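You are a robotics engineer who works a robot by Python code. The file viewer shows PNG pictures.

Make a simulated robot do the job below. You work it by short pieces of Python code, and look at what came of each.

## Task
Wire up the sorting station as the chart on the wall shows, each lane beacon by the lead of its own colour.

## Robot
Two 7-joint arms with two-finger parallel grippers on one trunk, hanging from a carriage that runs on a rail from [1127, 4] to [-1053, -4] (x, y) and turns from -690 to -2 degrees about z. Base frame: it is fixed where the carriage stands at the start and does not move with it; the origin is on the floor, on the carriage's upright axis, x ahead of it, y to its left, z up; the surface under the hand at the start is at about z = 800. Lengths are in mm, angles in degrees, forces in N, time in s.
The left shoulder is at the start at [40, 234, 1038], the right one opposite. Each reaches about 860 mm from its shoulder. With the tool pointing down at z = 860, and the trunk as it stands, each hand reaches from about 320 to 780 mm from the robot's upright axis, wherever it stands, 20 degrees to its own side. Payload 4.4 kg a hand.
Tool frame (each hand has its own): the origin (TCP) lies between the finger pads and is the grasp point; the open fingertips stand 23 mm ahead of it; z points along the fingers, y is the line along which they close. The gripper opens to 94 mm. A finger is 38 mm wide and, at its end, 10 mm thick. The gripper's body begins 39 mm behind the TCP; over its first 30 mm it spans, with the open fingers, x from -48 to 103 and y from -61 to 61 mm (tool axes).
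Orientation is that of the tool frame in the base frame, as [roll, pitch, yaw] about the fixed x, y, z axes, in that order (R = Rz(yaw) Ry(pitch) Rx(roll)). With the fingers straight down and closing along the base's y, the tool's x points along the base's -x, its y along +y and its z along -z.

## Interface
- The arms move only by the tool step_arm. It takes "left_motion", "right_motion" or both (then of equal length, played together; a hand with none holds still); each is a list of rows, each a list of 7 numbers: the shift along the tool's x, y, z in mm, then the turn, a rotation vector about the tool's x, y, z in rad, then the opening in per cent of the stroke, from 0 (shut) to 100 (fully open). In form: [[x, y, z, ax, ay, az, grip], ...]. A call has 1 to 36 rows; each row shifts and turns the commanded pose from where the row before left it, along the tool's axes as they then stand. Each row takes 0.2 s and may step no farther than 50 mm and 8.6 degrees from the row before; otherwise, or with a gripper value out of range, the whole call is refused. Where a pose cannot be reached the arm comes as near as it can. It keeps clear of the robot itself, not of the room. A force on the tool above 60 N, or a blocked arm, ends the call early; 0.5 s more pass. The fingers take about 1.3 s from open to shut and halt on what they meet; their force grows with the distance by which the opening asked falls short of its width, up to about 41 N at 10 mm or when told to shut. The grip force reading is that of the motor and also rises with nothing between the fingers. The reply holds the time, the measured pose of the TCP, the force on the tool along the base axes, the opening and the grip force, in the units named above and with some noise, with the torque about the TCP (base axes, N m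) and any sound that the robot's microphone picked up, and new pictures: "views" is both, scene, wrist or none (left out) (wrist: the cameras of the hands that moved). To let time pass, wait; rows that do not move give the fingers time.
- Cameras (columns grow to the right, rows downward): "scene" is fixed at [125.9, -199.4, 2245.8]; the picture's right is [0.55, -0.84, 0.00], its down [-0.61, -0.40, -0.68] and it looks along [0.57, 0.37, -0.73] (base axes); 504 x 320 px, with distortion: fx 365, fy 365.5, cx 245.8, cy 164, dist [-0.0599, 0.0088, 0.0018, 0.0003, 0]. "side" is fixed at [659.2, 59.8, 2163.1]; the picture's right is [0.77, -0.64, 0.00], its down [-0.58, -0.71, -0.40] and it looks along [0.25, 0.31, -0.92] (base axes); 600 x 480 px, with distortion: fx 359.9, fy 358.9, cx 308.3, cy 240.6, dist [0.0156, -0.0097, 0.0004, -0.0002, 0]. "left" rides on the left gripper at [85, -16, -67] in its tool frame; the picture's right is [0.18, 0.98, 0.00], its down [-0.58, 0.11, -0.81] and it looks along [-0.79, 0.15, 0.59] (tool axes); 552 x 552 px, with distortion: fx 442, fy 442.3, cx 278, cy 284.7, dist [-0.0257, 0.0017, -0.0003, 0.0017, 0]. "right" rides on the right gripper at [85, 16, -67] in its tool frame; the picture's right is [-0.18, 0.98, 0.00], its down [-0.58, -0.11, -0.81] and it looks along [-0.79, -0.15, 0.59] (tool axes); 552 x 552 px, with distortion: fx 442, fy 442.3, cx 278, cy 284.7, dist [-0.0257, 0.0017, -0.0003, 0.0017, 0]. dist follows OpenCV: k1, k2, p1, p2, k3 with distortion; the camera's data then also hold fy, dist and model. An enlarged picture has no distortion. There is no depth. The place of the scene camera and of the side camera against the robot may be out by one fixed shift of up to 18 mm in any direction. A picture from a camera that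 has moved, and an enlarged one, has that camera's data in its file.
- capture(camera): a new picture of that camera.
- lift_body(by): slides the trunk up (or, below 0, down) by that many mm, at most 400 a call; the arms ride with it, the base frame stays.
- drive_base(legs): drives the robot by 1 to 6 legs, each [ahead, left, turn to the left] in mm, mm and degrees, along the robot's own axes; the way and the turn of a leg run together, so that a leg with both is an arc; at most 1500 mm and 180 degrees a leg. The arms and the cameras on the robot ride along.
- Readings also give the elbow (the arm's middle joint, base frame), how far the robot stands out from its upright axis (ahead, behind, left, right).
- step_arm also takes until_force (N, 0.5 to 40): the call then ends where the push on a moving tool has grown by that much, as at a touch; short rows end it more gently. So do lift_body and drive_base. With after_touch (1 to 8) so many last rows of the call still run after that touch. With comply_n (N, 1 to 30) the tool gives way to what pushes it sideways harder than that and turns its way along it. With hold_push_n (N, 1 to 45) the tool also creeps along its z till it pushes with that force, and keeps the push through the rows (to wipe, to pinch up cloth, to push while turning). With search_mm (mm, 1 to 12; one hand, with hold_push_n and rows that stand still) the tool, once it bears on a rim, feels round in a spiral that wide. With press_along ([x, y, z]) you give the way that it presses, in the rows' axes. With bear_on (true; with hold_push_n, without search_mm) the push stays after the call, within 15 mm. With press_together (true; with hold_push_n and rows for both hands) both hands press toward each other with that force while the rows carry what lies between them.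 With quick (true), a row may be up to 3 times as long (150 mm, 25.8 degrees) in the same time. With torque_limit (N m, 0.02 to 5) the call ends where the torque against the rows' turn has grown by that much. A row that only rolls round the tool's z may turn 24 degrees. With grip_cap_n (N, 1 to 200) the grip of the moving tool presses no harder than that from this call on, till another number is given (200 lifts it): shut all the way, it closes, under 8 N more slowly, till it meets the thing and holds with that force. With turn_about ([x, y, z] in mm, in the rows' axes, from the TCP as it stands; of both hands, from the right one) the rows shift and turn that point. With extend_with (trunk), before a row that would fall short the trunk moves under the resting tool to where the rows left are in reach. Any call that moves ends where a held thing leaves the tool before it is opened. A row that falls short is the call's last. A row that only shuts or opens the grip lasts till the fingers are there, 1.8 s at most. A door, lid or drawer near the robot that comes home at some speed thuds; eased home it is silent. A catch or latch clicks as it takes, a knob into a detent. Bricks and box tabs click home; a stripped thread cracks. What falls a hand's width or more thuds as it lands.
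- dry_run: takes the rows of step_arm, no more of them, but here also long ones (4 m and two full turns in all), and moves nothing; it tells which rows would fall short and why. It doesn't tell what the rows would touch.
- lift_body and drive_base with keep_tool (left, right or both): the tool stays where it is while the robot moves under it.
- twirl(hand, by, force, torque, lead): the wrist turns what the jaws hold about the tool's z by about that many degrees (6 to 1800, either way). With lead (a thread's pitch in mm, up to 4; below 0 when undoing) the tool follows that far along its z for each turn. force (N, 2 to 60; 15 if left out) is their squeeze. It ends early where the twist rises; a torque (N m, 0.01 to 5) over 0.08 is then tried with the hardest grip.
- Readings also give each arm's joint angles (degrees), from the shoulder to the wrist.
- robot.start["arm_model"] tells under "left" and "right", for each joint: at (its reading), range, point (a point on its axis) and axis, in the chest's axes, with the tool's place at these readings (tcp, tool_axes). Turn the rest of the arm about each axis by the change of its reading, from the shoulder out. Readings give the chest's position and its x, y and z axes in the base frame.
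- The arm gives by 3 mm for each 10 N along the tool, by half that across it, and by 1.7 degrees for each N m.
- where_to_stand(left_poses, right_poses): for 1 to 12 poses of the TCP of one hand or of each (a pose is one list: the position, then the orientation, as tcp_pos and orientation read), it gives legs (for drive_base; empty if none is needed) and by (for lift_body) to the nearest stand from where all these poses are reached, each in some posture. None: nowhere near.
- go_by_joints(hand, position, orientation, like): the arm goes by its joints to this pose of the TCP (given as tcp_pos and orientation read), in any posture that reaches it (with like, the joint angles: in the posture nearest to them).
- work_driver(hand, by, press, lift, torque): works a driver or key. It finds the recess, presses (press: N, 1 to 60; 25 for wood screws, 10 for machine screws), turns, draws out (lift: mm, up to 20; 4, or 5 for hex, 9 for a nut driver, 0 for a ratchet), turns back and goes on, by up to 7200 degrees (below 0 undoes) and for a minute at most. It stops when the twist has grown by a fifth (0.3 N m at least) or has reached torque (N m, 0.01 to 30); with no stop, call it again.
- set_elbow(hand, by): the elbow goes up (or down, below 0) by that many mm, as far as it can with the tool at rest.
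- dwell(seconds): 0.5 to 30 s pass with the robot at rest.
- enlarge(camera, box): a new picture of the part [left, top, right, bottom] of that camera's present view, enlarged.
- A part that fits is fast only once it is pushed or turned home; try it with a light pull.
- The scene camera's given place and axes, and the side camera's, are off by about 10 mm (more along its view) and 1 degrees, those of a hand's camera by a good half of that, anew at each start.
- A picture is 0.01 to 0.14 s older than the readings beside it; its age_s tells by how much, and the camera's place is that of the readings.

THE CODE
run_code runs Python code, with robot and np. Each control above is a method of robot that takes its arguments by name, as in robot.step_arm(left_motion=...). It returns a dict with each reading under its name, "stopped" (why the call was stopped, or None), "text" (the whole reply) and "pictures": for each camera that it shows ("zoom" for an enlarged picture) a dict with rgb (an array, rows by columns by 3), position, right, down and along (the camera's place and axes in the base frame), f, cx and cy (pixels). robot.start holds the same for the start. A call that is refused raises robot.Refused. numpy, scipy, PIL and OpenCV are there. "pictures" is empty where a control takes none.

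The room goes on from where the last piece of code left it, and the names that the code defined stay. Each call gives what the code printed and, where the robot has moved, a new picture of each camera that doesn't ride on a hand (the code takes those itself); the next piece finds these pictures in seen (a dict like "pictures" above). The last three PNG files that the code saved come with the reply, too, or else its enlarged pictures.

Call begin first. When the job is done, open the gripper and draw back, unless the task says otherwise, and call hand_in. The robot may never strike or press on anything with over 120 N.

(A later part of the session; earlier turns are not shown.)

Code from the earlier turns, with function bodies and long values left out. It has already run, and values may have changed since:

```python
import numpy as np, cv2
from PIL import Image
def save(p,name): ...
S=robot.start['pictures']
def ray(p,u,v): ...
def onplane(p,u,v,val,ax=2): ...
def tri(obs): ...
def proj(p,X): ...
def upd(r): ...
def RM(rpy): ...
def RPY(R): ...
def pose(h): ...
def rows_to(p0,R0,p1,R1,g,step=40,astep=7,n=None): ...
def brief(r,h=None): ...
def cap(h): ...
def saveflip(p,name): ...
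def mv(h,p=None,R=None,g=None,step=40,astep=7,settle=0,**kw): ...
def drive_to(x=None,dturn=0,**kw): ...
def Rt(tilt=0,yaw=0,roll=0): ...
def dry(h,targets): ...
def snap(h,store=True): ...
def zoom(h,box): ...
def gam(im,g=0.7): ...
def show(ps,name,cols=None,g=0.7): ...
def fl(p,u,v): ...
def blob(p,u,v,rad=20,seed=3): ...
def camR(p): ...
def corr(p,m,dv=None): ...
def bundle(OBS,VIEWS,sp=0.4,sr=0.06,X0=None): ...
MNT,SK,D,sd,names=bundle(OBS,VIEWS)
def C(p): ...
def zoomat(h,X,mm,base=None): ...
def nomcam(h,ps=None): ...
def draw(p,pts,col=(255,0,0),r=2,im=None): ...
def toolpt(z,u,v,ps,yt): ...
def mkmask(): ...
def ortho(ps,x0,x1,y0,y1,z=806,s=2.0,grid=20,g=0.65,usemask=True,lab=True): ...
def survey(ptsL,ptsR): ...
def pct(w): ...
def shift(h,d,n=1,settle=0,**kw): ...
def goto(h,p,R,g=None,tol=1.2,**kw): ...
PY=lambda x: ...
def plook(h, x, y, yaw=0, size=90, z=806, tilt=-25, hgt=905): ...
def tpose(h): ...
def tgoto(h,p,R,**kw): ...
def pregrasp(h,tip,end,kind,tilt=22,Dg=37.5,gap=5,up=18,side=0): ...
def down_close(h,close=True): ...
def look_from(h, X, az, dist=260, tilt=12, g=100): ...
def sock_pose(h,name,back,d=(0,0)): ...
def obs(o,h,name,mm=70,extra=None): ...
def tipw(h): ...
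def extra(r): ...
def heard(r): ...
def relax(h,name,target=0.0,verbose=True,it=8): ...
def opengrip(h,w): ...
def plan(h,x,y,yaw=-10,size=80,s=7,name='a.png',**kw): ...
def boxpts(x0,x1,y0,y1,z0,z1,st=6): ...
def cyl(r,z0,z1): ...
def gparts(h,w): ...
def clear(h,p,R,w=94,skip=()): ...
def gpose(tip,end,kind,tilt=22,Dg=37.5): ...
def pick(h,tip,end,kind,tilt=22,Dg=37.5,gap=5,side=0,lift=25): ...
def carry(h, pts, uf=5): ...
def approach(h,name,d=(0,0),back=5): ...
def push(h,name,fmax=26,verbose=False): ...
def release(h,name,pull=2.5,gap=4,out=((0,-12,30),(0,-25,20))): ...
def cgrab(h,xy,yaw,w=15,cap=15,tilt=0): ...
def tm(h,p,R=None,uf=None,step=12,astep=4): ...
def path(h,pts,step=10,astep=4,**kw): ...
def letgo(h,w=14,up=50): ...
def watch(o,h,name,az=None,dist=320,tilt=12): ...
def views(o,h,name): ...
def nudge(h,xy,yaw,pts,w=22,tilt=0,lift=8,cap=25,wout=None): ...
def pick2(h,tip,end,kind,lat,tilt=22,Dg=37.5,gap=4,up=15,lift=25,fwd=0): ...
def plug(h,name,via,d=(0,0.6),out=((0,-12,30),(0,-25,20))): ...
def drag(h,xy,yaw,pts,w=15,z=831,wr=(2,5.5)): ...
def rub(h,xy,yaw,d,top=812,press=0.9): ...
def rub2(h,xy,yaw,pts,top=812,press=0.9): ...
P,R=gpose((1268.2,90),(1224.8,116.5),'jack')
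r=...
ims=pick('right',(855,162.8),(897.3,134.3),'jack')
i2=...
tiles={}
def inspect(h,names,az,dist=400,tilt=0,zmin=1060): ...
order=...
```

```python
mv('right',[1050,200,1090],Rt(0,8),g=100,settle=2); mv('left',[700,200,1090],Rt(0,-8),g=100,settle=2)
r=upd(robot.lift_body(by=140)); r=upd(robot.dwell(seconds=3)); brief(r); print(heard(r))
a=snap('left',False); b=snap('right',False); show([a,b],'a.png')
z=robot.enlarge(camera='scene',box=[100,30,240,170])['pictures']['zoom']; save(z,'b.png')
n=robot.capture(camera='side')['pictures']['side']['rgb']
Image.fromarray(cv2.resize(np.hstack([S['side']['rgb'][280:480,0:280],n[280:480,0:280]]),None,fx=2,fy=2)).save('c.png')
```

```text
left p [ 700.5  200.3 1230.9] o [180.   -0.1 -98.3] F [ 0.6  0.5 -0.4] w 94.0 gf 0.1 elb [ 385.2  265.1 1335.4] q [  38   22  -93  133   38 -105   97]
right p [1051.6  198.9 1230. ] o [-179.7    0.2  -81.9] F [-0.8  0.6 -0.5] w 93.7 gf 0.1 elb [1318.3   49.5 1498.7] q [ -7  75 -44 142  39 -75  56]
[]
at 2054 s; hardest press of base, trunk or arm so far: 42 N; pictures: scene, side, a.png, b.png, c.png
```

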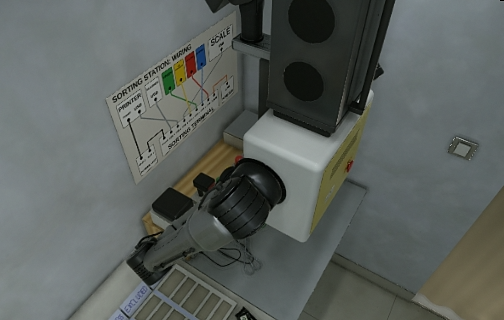

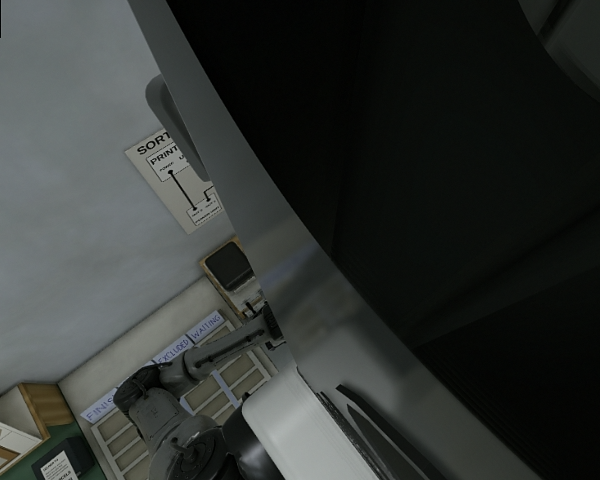

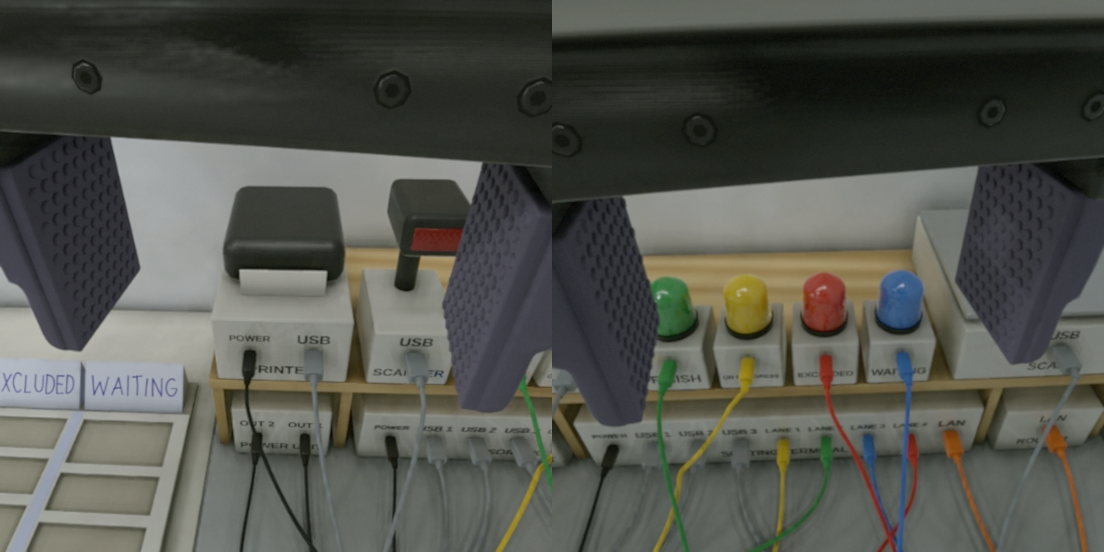

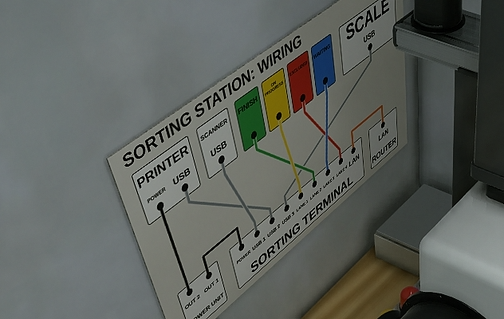

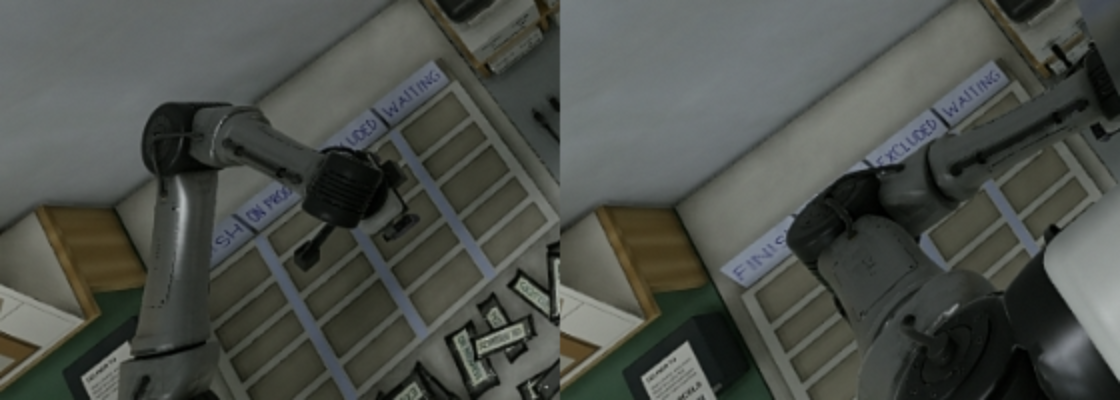

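Request:
hand_in()

```text
Handed in.
```

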